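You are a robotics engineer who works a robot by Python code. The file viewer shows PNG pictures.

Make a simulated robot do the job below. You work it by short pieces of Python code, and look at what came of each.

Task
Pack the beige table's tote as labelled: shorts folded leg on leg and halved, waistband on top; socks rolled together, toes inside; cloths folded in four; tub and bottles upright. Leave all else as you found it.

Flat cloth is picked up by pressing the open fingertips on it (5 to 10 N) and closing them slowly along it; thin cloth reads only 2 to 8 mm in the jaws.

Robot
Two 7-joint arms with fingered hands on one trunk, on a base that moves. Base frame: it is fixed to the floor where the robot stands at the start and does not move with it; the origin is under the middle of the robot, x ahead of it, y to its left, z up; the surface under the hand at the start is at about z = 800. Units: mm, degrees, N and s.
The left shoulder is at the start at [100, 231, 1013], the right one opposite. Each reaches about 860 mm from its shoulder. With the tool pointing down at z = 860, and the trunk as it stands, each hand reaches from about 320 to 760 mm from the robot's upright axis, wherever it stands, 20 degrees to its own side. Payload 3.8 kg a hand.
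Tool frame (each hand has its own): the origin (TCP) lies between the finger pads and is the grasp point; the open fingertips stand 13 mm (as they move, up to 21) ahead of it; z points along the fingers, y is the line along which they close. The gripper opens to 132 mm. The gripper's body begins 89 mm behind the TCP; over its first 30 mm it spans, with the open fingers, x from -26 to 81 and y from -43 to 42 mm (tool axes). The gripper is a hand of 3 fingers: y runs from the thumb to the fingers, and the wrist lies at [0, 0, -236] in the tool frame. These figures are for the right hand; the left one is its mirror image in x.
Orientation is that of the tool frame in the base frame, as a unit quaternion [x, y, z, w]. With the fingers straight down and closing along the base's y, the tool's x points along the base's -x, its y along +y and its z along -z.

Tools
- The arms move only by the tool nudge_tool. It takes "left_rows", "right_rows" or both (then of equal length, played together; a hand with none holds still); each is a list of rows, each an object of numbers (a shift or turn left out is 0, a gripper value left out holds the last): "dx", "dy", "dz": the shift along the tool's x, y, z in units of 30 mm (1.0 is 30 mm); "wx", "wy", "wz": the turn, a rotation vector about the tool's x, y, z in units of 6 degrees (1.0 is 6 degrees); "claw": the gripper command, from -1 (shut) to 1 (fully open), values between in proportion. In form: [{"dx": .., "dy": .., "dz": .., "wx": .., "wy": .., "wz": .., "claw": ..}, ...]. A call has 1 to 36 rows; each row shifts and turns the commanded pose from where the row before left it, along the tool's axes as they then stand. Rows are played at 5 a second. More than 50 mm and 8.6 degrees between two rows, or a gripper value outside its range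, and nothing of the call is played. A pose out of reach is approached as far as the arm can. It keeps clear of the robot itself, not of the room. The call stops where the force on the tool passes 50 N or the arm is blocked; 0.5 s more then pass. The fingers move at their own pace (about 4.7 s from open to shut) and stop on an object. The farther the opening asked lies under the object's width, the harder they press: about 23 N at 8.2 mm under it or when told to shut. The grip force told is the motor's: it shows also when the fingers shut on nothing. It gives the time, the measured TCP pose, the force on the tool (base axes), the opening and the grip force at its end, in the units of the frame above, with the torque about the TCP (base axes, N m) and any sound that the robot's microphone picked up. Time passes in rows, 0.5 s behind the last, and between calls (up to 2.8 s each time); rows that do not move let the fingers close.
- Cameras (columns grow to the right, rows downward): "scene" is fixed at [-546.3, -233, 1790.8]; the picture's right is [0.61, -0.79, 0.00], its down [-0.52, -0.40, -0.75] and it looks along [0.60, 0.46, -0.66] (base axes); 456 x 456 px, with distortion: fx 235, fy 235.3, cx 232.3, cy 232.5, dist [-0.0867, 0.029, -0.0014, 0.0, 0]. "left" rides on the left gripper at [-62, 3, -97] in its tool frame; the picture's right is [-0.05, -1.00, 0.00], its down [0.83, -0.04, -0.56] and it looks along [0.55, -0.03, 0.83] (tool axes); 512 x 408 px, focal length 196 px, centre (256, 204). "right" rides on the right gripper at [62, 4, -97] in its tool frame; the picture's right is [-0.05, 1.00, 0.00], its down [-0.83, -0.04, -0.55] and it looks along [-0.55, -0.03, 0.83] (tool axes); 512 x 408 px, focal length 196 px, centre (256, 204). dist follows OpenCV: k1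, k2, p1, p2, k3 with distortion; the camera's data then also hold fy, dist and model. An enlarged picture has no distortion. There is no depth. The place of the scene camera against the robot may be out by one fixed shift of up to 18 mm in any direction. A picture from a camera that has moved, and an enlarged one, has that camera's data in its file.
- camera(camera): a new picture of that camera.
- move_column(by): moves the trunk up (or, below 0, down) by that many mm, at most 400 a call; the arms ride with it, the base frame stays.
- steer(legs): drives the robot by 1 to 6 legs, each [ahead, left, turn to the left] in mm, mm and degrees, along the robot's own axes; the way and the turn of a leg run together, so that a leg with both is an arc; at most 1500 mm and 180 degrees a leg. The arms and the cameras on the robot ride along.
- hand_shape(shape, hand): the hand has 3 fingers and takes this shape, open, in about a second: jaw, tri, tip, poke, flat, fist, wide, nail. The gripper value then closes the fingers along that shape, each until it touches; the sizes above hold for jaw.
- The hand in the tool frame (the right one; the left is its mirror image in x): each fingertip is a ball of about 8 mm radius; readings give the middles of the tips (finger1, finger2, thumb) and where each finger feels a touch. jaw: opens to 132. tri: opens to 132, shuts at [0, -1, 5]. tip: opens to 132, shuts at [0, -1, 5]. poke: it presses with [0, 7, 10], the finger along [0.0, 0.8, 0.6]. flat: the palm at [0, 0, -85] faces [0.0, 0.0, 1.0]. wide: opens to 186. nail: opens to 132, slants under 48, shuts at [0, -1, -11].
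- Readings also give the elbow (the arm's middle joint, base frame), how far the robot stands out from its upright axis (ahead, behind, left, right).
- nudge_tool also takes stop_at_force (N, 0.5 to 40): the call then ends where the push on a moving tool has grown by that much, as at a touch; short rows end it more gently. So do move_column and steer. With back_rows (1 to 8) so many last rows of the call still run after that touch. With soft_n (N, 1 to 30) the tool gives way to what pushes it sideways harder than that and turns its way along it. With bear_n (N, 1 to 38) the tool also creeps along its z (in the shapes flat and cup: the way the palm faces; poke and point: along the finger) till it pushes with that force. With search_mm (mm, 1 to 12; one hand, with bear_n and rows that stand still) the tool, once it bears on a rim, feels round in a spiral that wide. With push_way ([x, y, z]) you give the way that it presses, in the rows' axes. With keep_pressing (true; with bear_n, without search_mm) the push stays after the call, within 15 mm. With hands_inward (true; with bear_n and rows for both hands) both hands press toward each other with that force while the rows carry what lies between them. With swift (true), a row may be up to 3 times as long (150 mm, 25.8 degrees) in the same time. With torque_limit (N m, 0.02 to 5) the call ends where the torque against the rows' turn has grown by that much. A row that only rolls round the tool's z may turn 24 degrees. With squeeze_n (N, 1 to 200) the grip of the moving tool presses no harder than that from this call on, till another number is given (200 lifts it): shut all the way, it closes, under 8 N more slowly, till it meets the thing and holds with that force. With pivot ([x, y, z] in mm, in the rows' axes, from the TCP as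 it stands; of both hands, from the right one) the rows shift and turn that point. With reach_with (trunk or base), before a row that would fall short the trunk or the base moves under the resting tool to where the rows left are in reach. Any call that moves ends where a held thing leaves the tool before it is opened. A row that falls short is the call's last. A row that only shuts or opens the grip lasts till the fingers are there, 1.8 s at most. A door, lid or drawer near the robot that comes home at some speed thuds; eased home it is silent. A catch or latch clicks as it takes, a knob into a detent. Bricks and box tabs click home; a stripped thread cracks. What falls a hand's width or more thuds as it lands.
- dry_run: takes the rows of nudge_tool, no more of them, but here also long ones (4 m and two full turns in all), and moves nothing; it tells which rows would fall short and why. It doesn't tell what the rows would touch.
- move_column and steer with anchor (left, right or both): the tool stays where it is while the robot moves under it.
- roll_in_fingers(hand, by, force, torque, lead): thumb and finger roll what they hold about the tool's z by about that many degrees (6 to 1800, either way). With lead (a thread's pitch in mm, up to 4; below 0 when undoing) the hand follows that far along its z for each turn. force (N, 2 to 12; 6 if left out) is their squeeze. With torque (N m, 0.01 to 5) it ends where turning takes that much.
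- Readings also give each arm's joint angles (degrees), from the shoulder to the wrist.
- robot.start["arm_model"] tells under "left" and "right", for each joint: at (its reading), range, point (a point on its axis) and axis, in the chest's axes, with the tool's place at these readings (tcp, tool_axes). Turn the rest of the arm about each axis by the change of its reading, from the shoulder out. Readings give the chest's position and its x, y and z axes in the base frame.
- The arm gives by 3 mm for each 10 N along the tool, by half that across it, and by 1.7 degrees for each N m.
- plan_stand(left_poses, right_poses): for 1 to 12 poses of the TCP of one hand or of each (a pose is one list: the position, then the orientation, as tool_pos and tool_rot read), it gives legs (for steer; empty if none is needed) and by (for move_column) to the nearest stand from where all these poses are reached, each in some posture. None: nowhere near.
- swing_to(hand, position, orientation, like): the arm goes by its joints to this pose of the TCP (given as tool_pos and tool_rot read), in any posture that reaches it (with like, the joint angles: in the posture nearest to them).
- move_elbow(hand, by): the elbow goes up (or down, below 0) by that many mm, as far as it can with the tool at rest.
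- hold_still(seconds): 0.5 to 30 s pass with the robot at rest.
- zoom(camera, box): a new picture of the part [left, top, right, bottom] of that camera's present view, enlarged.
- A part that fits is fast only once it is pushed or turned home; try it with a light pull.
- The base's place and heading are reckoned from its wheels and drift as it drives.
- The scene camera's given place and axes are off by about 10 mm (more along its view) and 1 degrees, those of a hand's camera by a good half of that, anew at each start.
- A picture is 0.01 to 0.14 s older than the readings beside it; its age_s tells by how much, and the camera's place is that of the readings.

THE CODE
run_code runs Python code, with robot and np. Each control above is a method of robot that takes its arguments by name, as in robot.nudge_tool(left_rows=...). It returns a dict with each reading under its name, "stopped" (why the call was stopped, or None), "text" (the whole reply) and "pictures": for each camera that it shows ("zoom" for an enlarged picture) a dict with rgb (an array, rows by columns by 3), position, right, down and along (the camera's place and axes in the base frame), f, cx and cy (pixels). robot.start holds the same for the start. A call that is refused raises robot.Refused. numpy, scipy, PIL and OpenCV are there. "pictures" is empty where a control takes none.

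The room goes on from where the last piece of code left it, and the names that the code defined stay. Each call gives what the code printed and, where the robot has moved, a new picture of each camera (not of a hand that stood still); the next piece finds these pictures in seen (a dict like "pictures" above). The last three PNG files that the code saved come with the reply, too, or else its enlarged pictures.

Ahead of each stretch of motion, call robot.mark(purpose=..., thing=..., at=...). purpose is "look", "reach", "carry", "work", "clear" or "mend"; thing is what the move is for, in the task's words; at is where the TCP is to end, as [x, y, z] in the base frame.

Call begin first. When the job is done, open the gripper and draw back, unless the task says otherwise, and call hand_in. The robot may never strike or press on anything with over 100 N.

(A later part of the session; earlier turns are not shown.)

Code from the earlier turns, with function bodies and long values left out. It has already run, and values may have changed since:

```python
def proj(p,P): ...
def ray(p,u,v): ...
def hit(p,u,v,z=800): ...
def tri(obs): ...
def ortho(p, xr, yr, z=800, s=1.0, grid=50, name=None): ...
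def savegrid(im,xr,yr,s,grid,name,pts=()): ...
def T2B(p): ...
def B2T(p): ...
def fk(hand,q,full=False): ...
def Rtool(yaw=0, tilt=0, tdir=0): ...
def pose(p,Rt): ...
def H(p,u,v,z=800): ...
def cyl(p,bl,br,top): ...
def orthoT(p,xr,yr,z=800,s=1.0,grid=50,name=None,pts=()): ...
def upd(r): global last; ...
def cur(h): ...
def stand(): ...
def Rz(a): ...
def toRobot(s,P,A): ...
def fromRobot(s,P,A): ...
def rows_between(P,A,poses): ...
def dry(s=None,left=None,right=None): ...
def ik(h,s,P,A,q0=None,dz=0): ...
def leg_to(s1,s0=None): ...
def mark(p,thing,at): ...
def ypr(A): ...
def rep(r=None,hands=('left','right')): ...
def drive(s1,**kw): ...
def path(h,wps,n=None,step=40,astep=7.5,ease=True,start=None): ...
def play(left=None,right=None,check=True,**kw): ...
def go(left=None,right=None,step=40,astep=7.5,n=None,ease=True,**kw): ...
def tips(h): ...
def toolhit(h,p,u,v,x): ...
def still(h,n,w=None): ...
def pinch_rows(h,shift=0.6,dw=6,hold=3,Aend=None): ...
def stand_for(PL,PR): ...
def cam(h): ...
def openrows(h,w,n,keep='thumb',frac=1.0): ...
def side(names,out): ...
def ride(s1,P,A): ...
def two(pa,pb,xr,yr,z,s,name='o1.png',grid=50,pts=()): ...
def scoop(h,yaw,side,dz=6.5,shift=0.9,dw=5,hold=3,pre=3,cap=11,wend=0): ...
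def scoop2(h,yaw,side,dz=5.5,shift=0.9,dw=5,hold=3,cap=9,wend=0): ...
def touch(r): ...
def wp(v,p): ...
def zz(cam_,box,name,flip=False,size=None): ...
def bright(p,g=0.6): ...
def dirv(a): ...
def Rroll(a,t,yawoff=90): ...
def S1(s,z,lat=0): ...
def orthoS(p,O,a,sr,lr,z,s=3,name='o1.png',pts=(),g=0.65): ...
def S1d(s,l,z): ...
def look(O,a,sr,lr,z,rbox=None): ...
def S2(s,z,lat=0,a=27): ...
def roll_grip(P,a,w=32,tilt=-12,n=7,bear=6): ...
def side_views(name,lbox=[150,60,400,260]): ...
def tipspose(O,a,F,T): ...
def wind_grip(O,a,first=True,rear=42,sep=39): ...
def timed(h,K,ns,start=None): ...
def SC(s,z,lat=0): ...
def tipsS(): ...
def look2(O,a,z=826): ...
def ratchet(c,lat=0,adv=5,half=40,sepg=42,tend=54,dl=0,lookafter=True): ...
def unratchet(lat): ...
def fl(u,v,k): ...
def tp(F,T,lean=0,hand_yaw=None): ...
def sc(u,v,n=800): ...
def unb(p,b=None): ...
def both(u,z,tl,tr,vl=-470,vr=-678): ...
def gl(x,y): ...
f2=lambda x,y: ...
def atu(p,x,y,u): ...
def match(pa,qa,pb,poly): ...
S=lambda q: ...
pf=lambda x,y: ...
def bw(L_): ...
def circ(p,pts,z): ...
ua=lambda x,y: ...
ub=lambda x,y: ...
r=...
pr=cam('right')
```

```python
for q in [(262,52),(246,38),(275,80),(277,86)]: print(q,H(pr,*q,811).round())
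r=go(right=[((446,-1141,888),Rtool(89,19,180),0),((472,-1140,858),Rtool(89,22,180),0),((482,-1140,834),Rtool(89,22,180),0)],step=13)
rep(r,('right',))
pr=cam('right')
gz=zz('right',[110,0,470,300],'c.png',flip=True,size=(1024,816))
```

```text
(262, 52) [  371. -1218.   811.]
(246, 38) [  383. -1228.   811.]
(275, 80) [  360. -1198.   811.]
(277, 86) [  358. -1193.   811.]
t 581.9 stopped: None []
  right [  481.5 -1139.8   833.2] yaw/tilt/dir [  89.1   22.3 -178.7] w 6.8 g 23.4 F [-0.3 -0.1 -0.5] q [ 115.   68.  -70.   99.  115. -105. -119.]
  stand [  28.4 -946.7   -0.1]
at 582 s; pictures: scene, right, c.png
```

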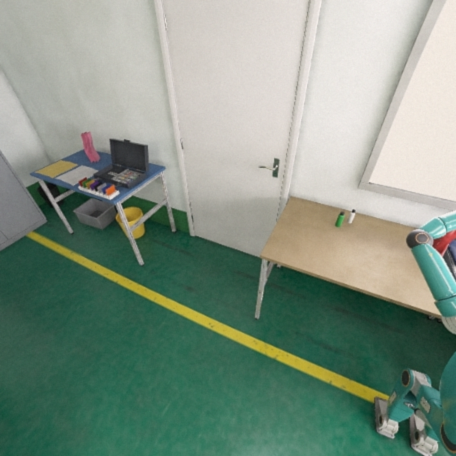

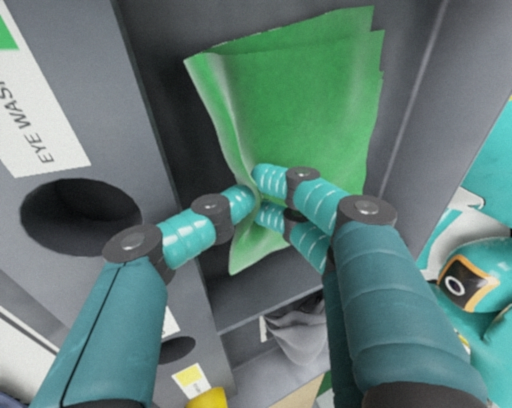

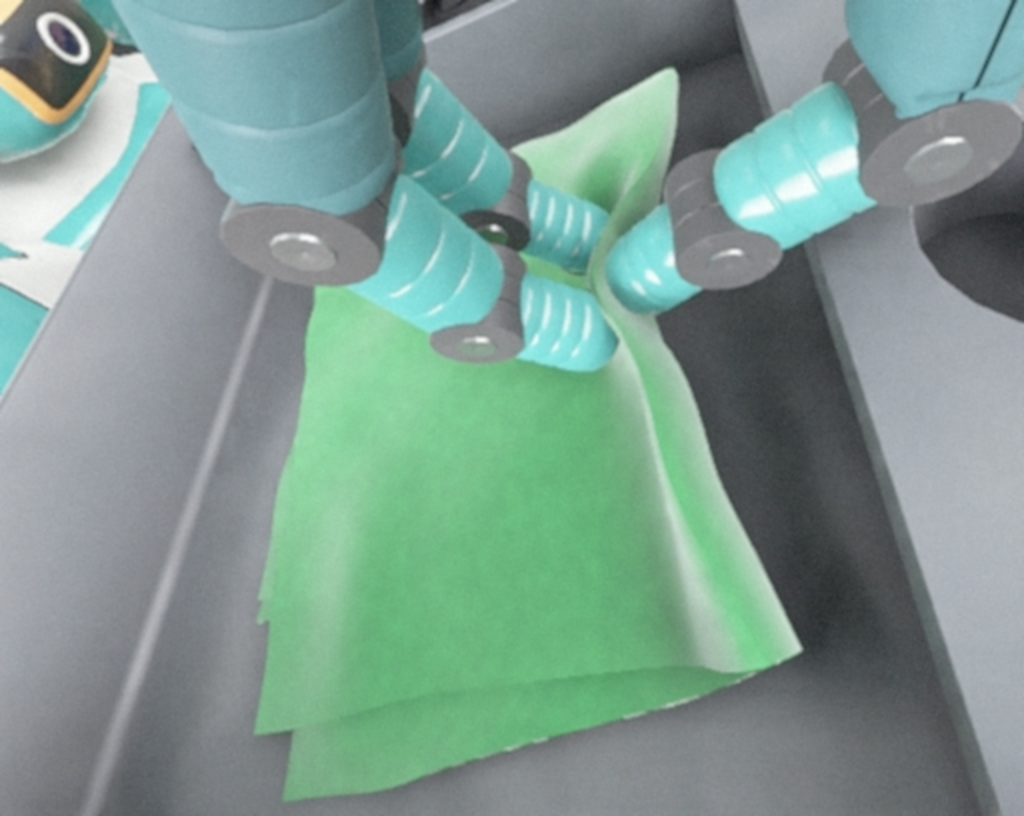

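```python
for q in [(373,6),(384,31),(383,72),(382,78)]: print(q,H(pr,*q,811).round())
mark('clear','green cloth',(450,-1120,970))
rows=timed('right',[(np.array([484,-1140,833.]),Rtool(89,20,180),12),(np.array([489,-1140,837.]),Rtool(89,14,180),26),(np.array([491,-1140,845.]),Rtool(89,10,180),30)],[3,3,2])
rows+=timed('right',[(np.array([491,-1140,870.]),Rtool(89,8,180),30),(np.array([460,-1110,975.]),Rtool(86),42)],[2,4],start=rows[-1])
r=play(right=rows); rep(r,('right',))
pr=cam('right')
zb=zz('right',[170,10,400,240],'b.png',flip=True,size=(1024,816))
orthoT(zb,(320,540),(-1250,-1030),z=814,s=3.5,grid=20,name='d.png')
za=zz('right',[90,300,230,408],'a.png',flip=True,size=(1024,816))
```

```text
(373, 6) [  394. -1229.   811.]
(384, 31) [  382. -1218.   811.]
(383, 72) [  374. -1197.   811.]
(382, 78) [  374. -1193.   811.]
t 585.1 stopped: None []
  right [  459.4 -1110.4   976. ] yaw/tilt/dir [85.8  0.2 36.8] w 41.2 g 0.1 F [-0.3 -0.1 -0.6] q [ 132.   73.  -61.  112.  116. -107. -100.]
  stand [  28.4 -946.7   -0.1]
at 585 s; pictures: scene, right, b.png, d.png, a.png
```

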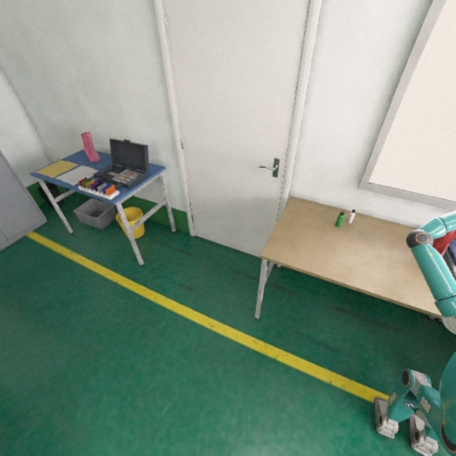

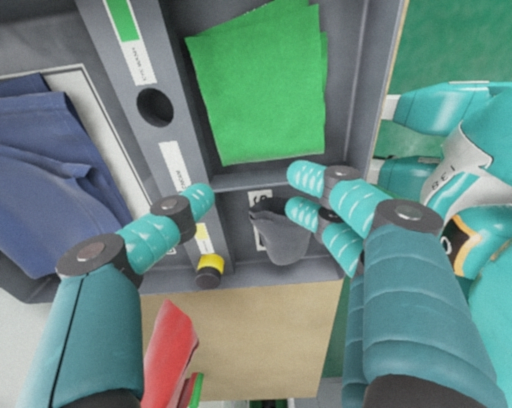

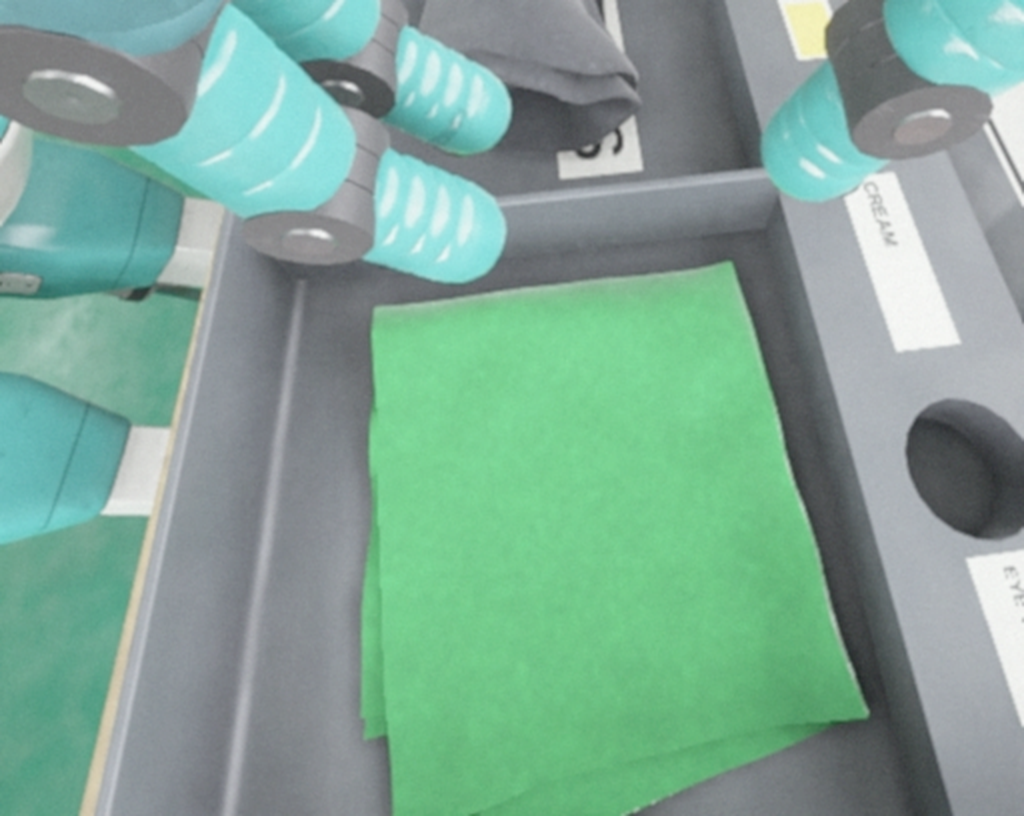

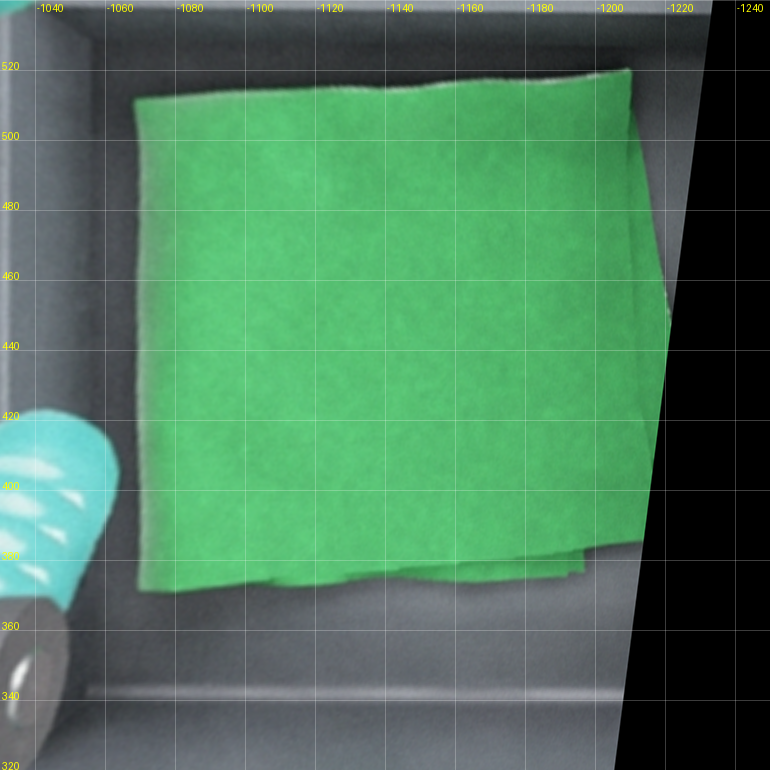

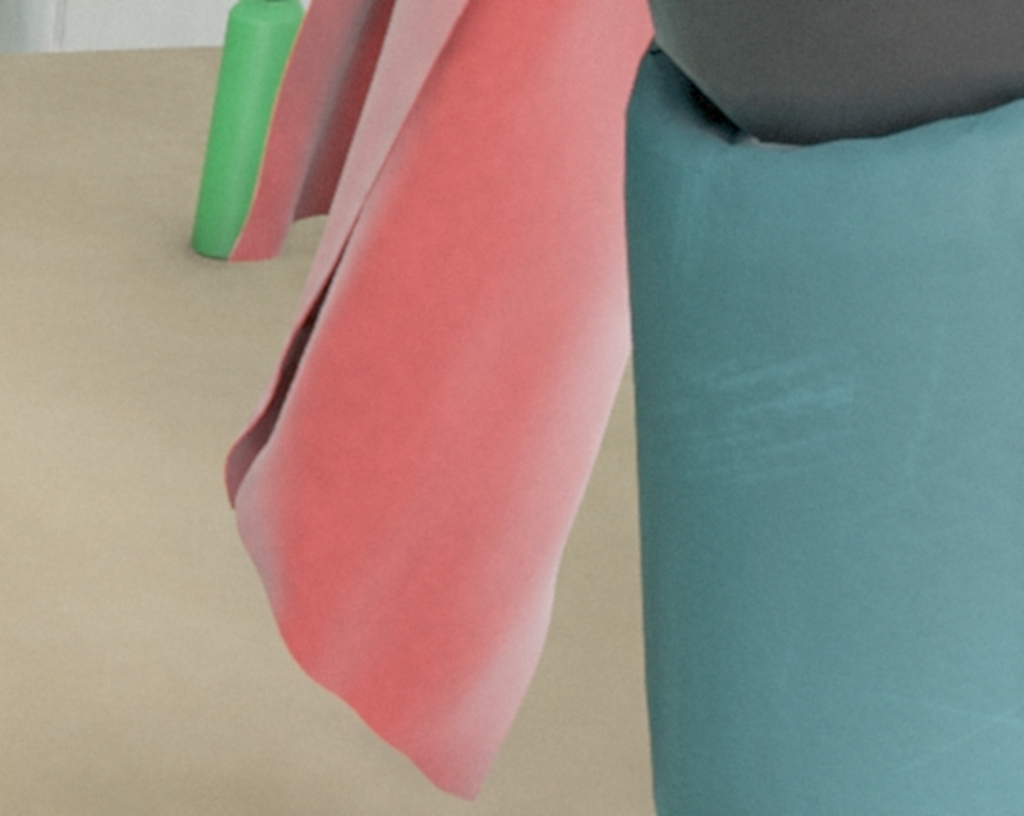

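```python
mark('mend','red cloth',(392,-722,824))
r=go(left=[((685,-725,1068),Rtool(0,30,0),0),((640,-722,1030),Rtool(0,22,0),0),((545,-722,975),Rtool(0,10,0),0),((450,-722,905),Rtool(0,0,0),0)],step=20); rep(r,('left',))
pr=cam('right'); pl=cam('left')
za=zz('right',[110,260,330,408],'a.png',flip=True,size=(1024,816))
gs=zz('scene',[386,215,456,300],'b.png',size=(900,900))
```

```text
t 589.3 stopped: None []
  left [ 449.9 -721.7  905.3] yaw/tilt/dir [ 0.1  0.2 38.9] w 6.0 g 23.2 F [ 0.9 -0.5 -0.2] q [123.  86. -64. 123. -68.  98. -22.]
  stand [  28.4 -946.7   -0.1]
at 589 s; pictures: scene, left, a.png, b.png
```

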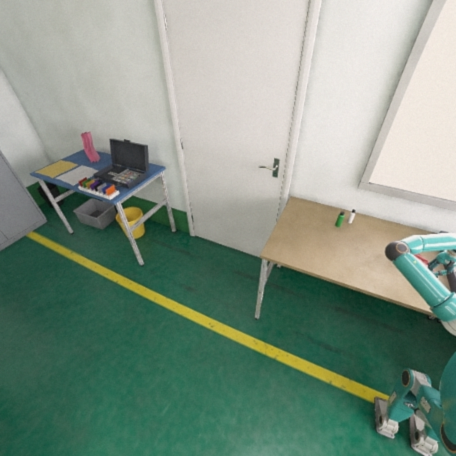

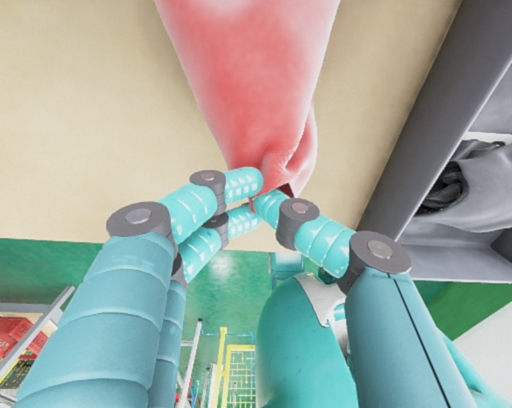

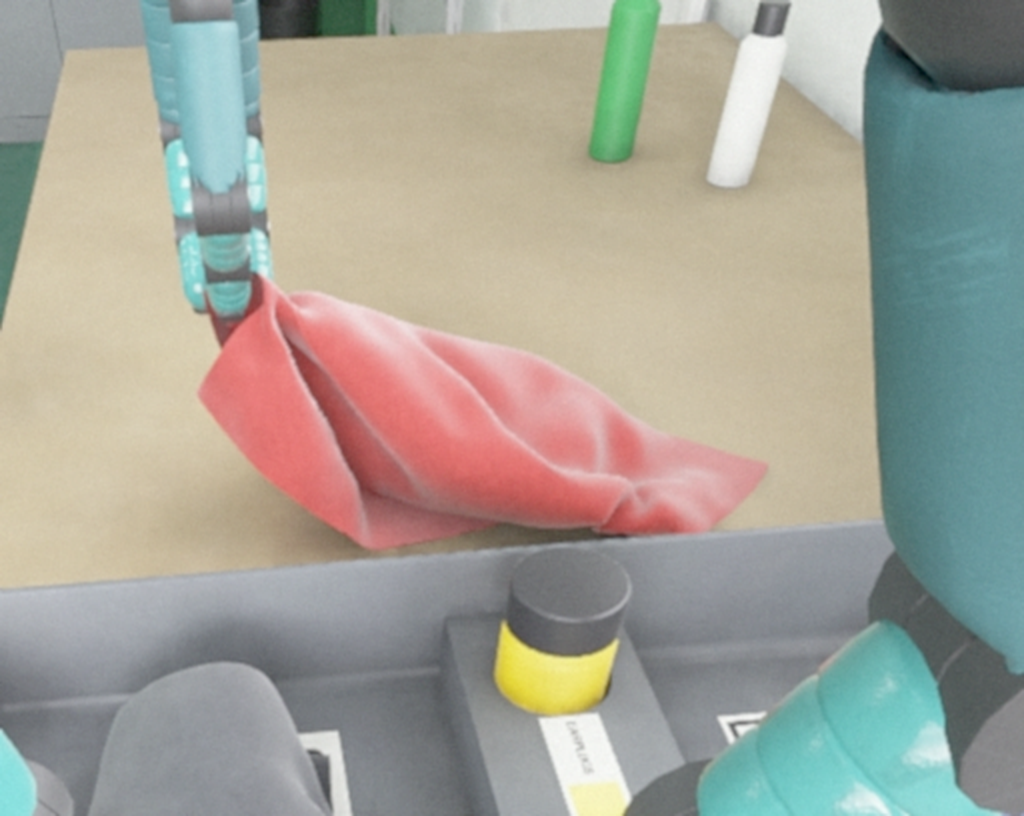

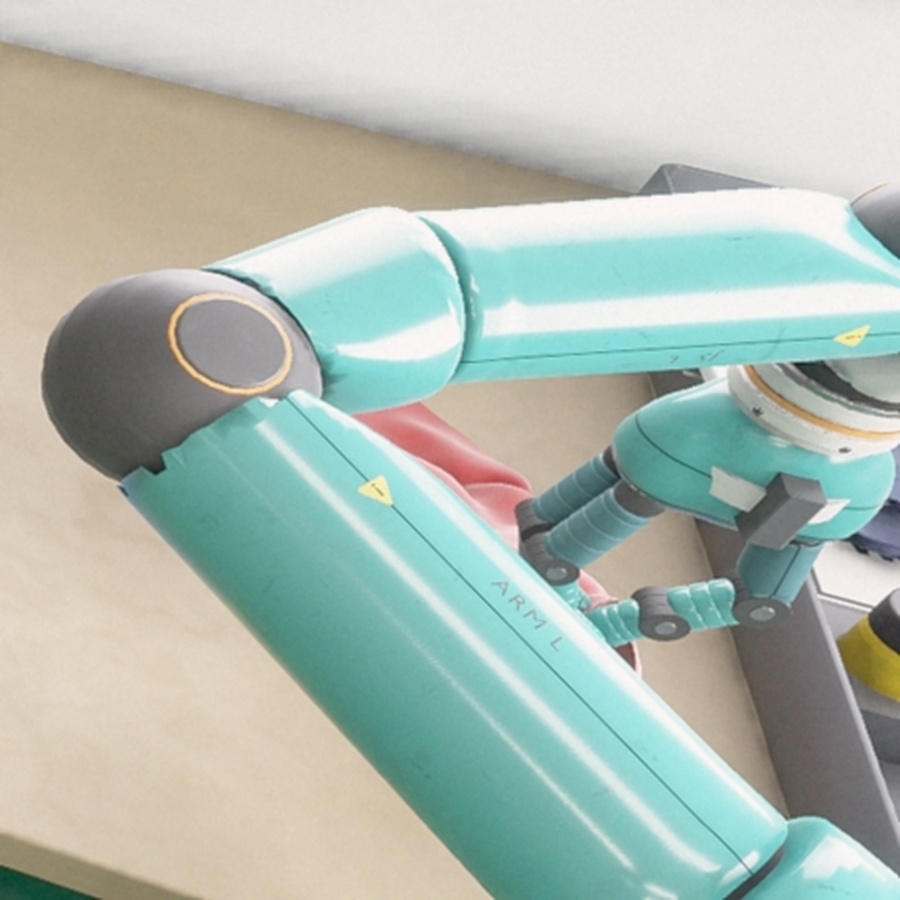

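```python
r1=zz('right',[240,290,330,362],'a.png',flip=True,size=(1024,816))
l1=zz('left',[230,90,380,210],'b.png',size=(1024,816))
gs=zz('scene',[426,255,456,285],'c.png',size=(800,800))
```

```text
at 589 s; pictures: a.png, b.png, c.png
```

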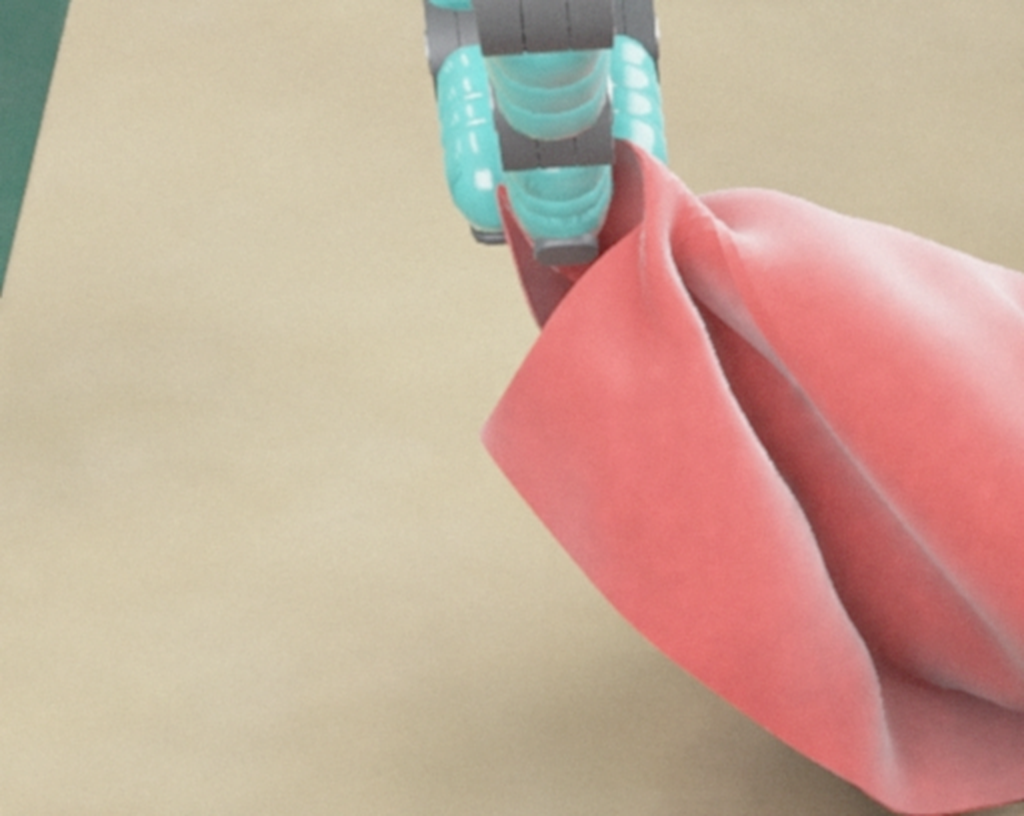

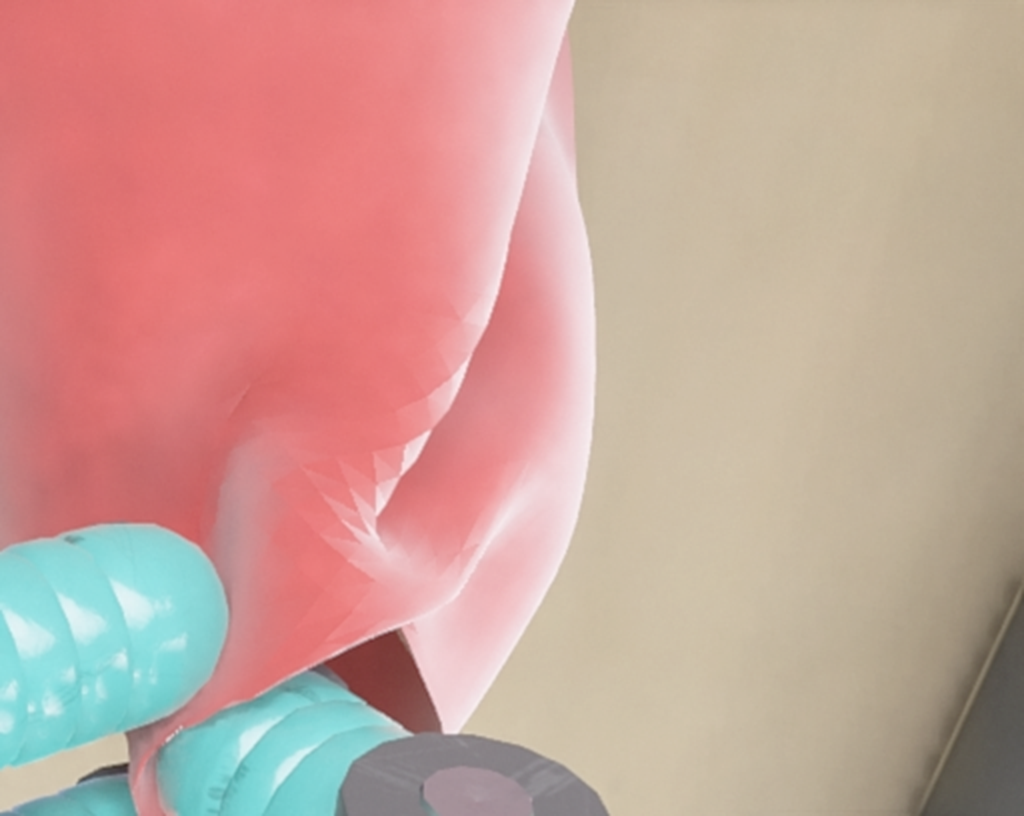

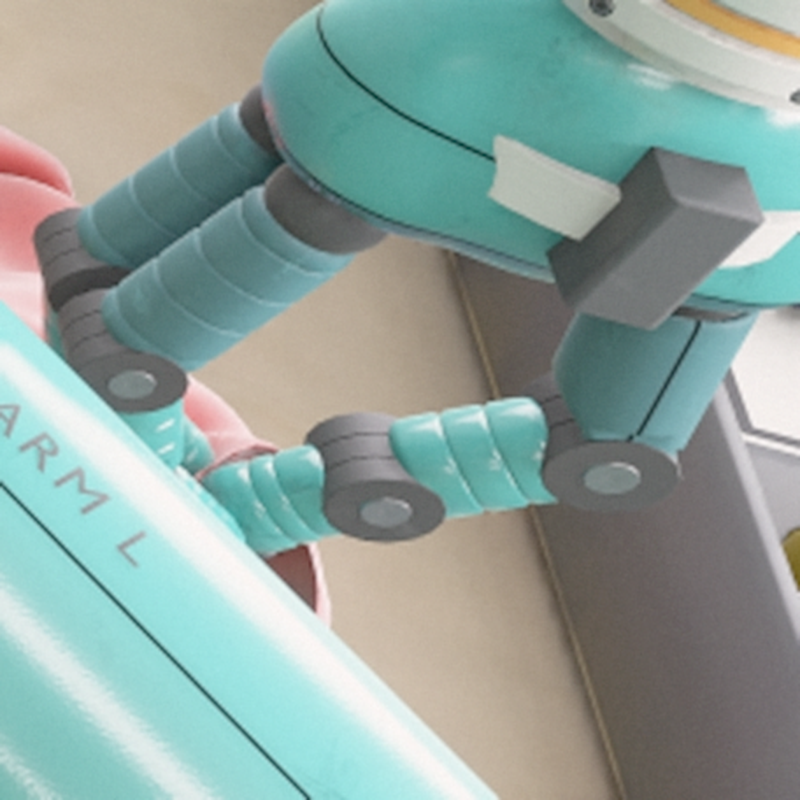

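```python
mark('mend','red cloth',(540,-700,990))
r=go(left=[((490,-700,975),Rtool(45,10,-60),0),((525,-665,1030),Rtool(90,25,-90),0)],
     right=[((500,-930,990),Rtool(87,28,87),34),((545,-775,1000),Rtool(88,56,88),30)],step=24,astep=7); rep(r)
r=upd(robot.hold_still(seconds=0.6))
pr=cam('right'); pl=cam('left')
r1=zz('right',[156,120,356,280],'a.png',flip=True,size=(1024,816))
l1=zz('left',[156,100,376,276],'b.png',flip=True,size=(1024,816))
gs=zz('scene',[406,215,456,265],'c.png',size=(800,800))
```

```text
t 593.0 stopped: None []
  left [ 524.9 -664.4 1030.2] yaw/tilt/dir [ 89.7  24.9 -91.4] w 2.8 g 23.0 F [ 0.7 -0.8 -0.5] q [131.  91. -66.  88. -52. 102.  39.]
  right [ 544.7 -774.3 1001.1] yaw/tilt/dir [88.1 56.3 88.2] w 30.0 g 0.1 F [-0.5 -0.6 -0.9] q [ 120.   41.  -55.   91.  104.  -55. -103.]
  stand [  28.4 -946.7   -0.1]
at 594 s; pictures: scene, right, left, a.png, b.png, c.png
```

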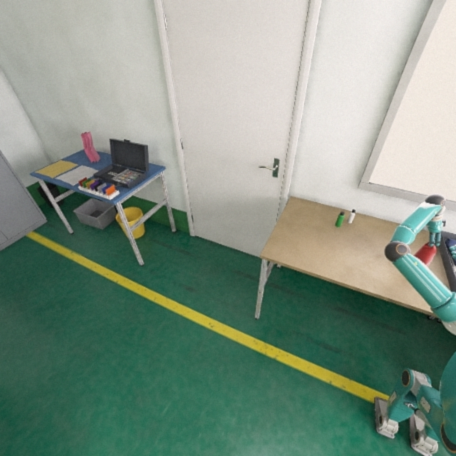

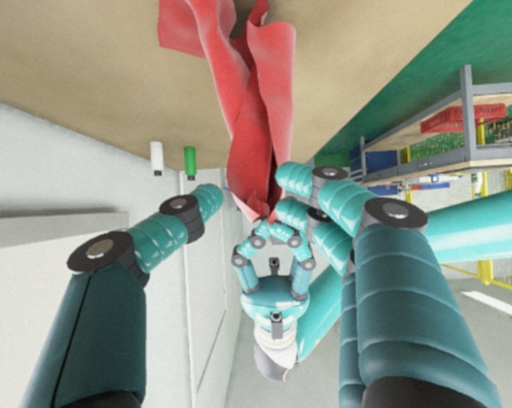

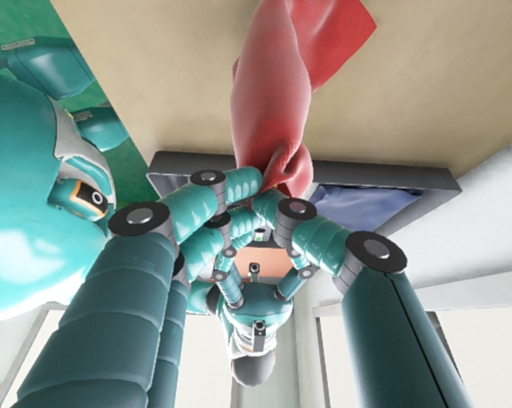

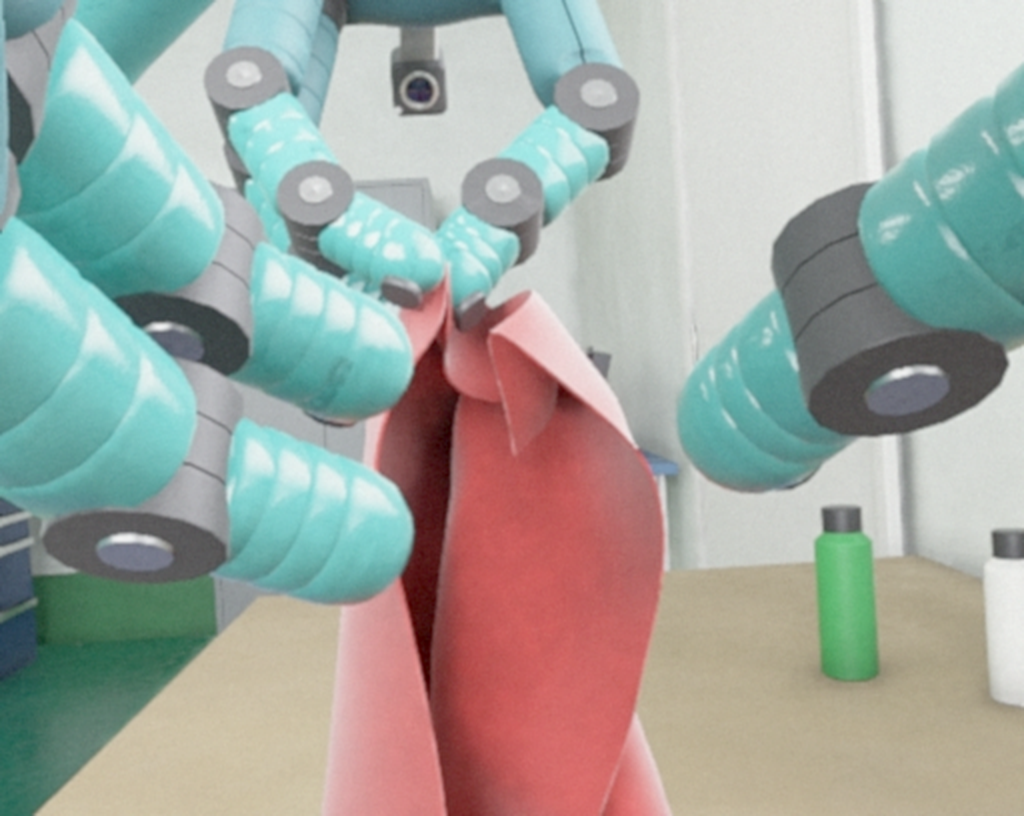

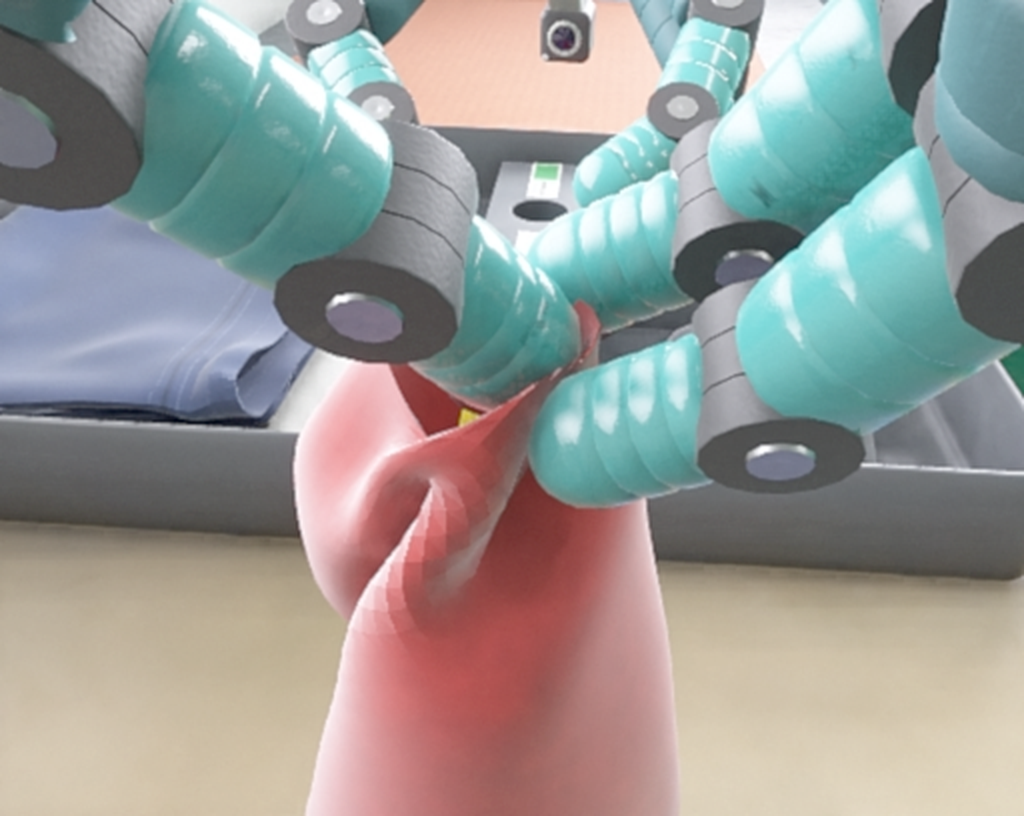

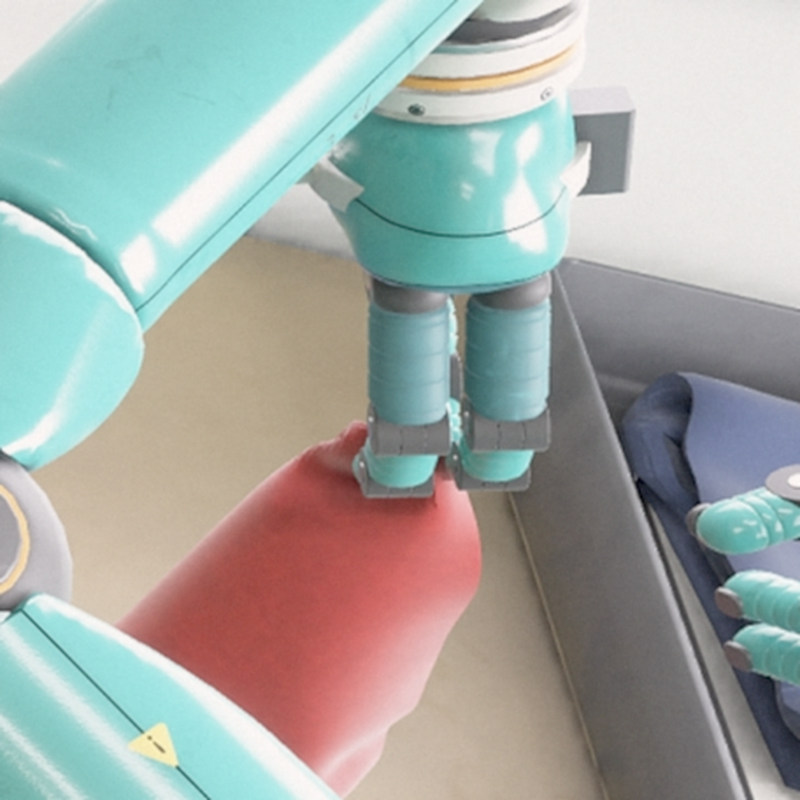

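```python
r2=zz('right',[210,170,290,234],'a.png',flip=True,size=(1024,816))
r3=zz('right',[120,0,360,192],'b.png',flip=True,size=(1024,816))
l2=zz('left',[210,0,400,152],'c.png',flip=True,size=(1024,816))
```

```text
at 594 s; pictures: a.png, b.png, c.png
```

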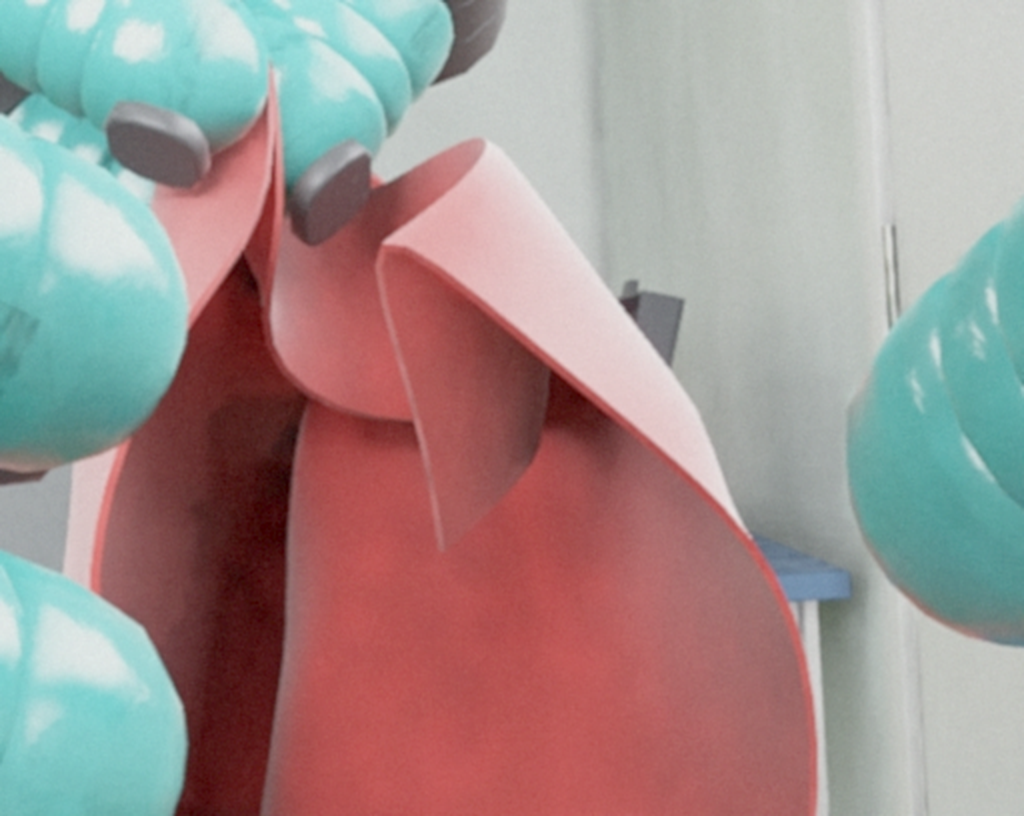

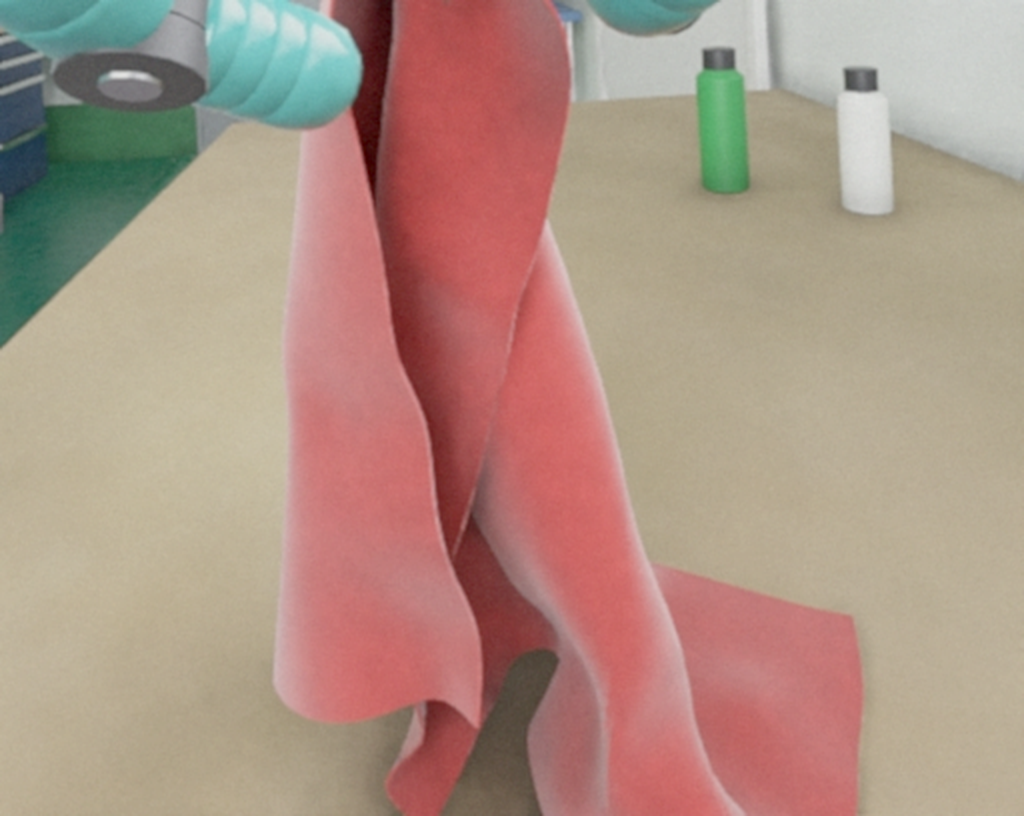

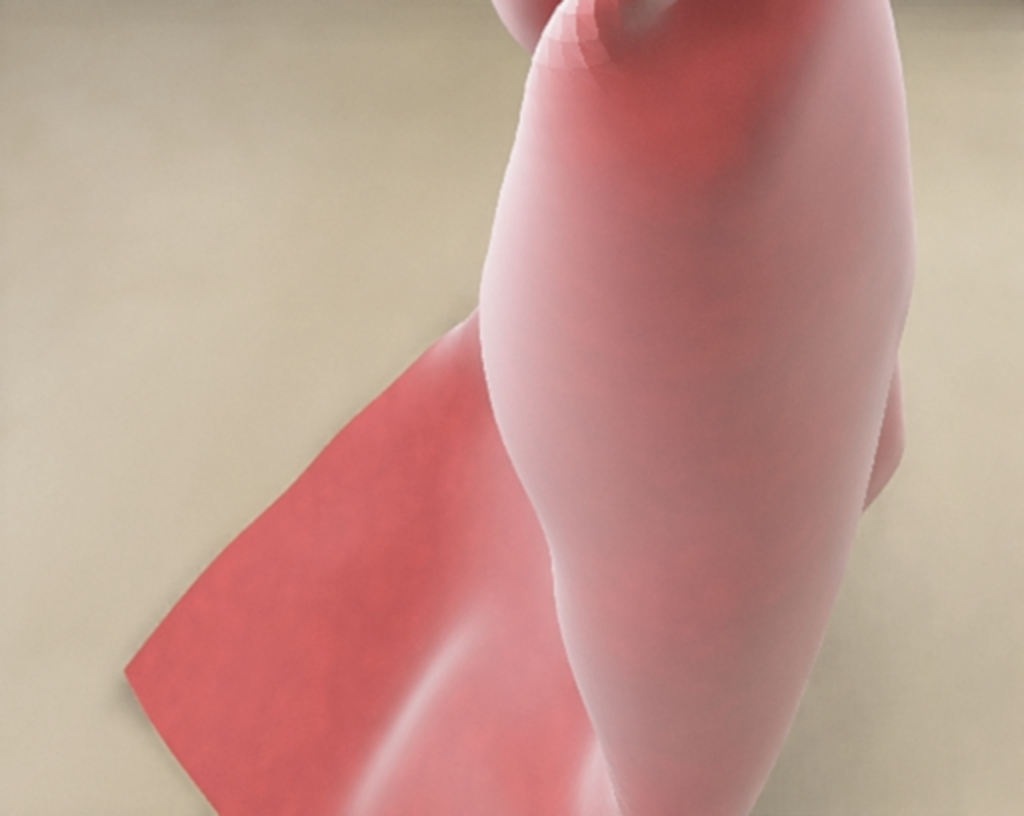

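```python
mark('mend','red cloth',(620,-665,1190))
r=go(left=[((570,-662,1120),Rtool(62,32,-50),0),((615,-660,1190),Rtool(35,48,-25),0)],
     right=[((600,-800,1000),Rtool(82,56,82),30)],step=20,astep=6); rep(r)
r=upd(robot.hold_still(seconds=1.0))
pr=cam('right'); pl=cam('left')
r1=zz('right',[126,70,386,278],'a.png',flip=True,size=(1024,816))
l1=zz('left',[146,100,366,276],'b.png',size=(1024,816))
gs=zz('scene',[396,200,456,270],'c.png',size=(800,800))
```

```text
t 597.6 stopped: None []
  left [ 614.3 -659.4 1190.7] yaw/tilt/dir [ 24.4  48.4 -24.6] w 1.4 g 23.1 F [ 0.8 -0.6 -0.7] q [138.  89. -53.  89. -81.  88. -15.]
  right [ 600.6 -799.6  999.6] yaw/tilt/dir [82.1 56.1 82.2] w 30.0 g 0.0 F [-0.8 -0.5 -0.7] q [ 119.   42.  -54.   84.  103.  -56. -105.]
  stand [  28.4 -946.7   -0.1]
at 600 s; pictures: scene, right, left, a.png, b.png, c.png
```

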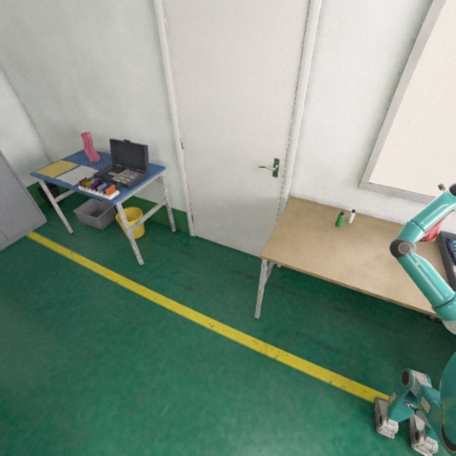

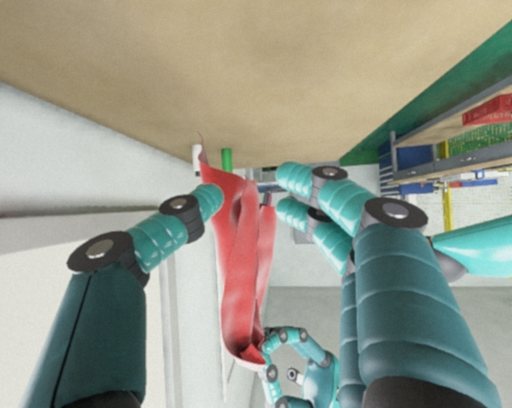

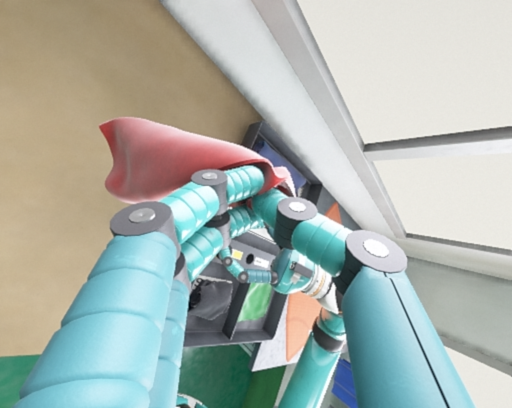

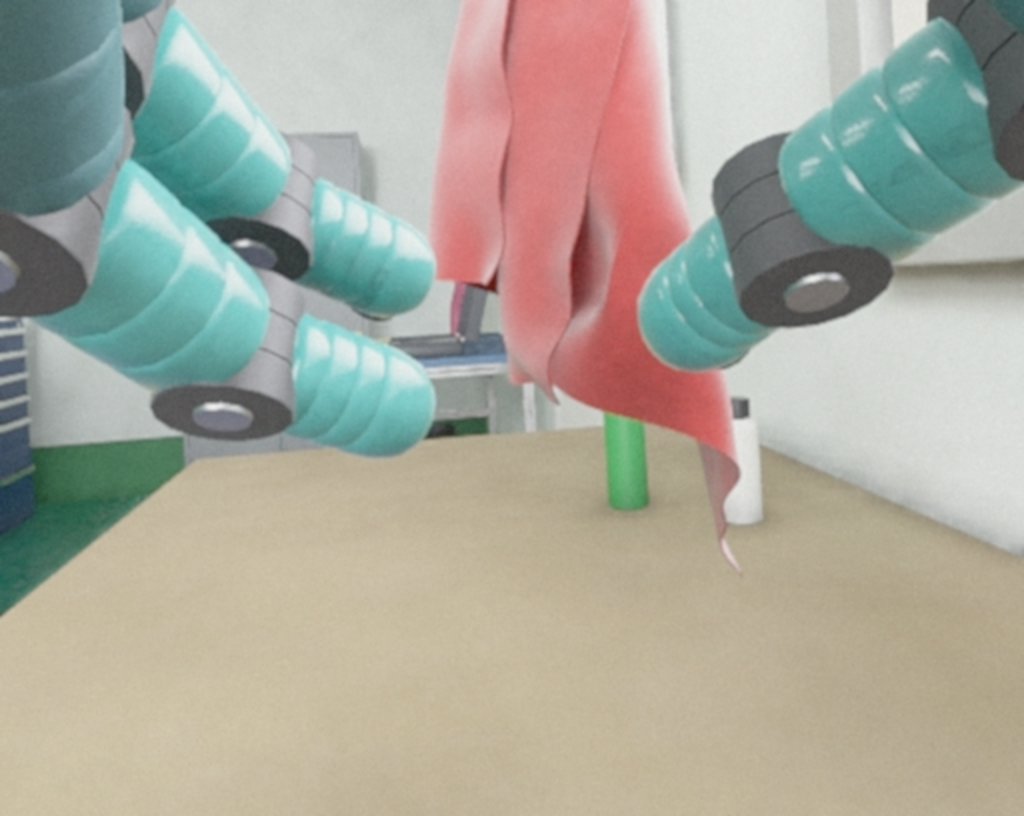

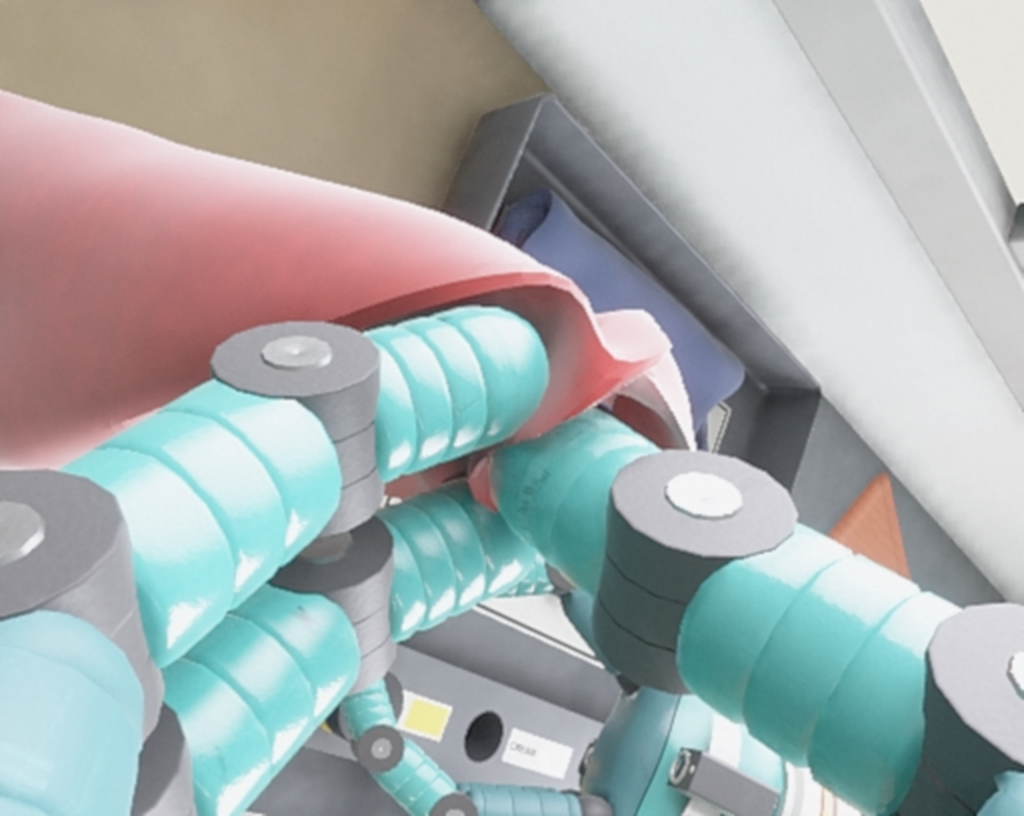

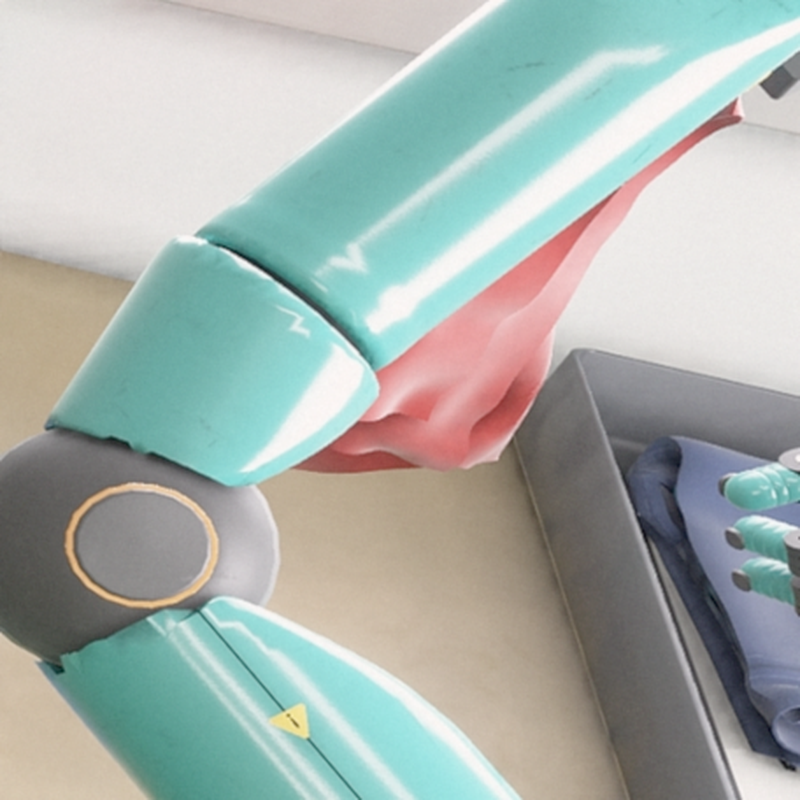

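```python
r2=zz('right',[186,120,306,216],'a.png',flip=True,size=(1024,816))
l2=zz('left',[80,100,200,196],'b.png',size=(1024,816))
g2=zz('scene',[415,222,456,263],'c.png',size=(900,900)); g2u=unb(g2)
print(np.array([proj(g2u,T2B(t))*900/456 for t in tips('right')]))
X,e=tri([(r1,*f2(742,575)),(pl,98,125)]); print(B2T(X),e)
```

```text
[[872.9 628.7]
 [853.8 549.3]
 [852.  478.3]]
[ 708.4 -579.7  864.1] [28.756764244736235, 28.75676424473605]
at 600 s; pictures: a.png, b.png, c.png
```

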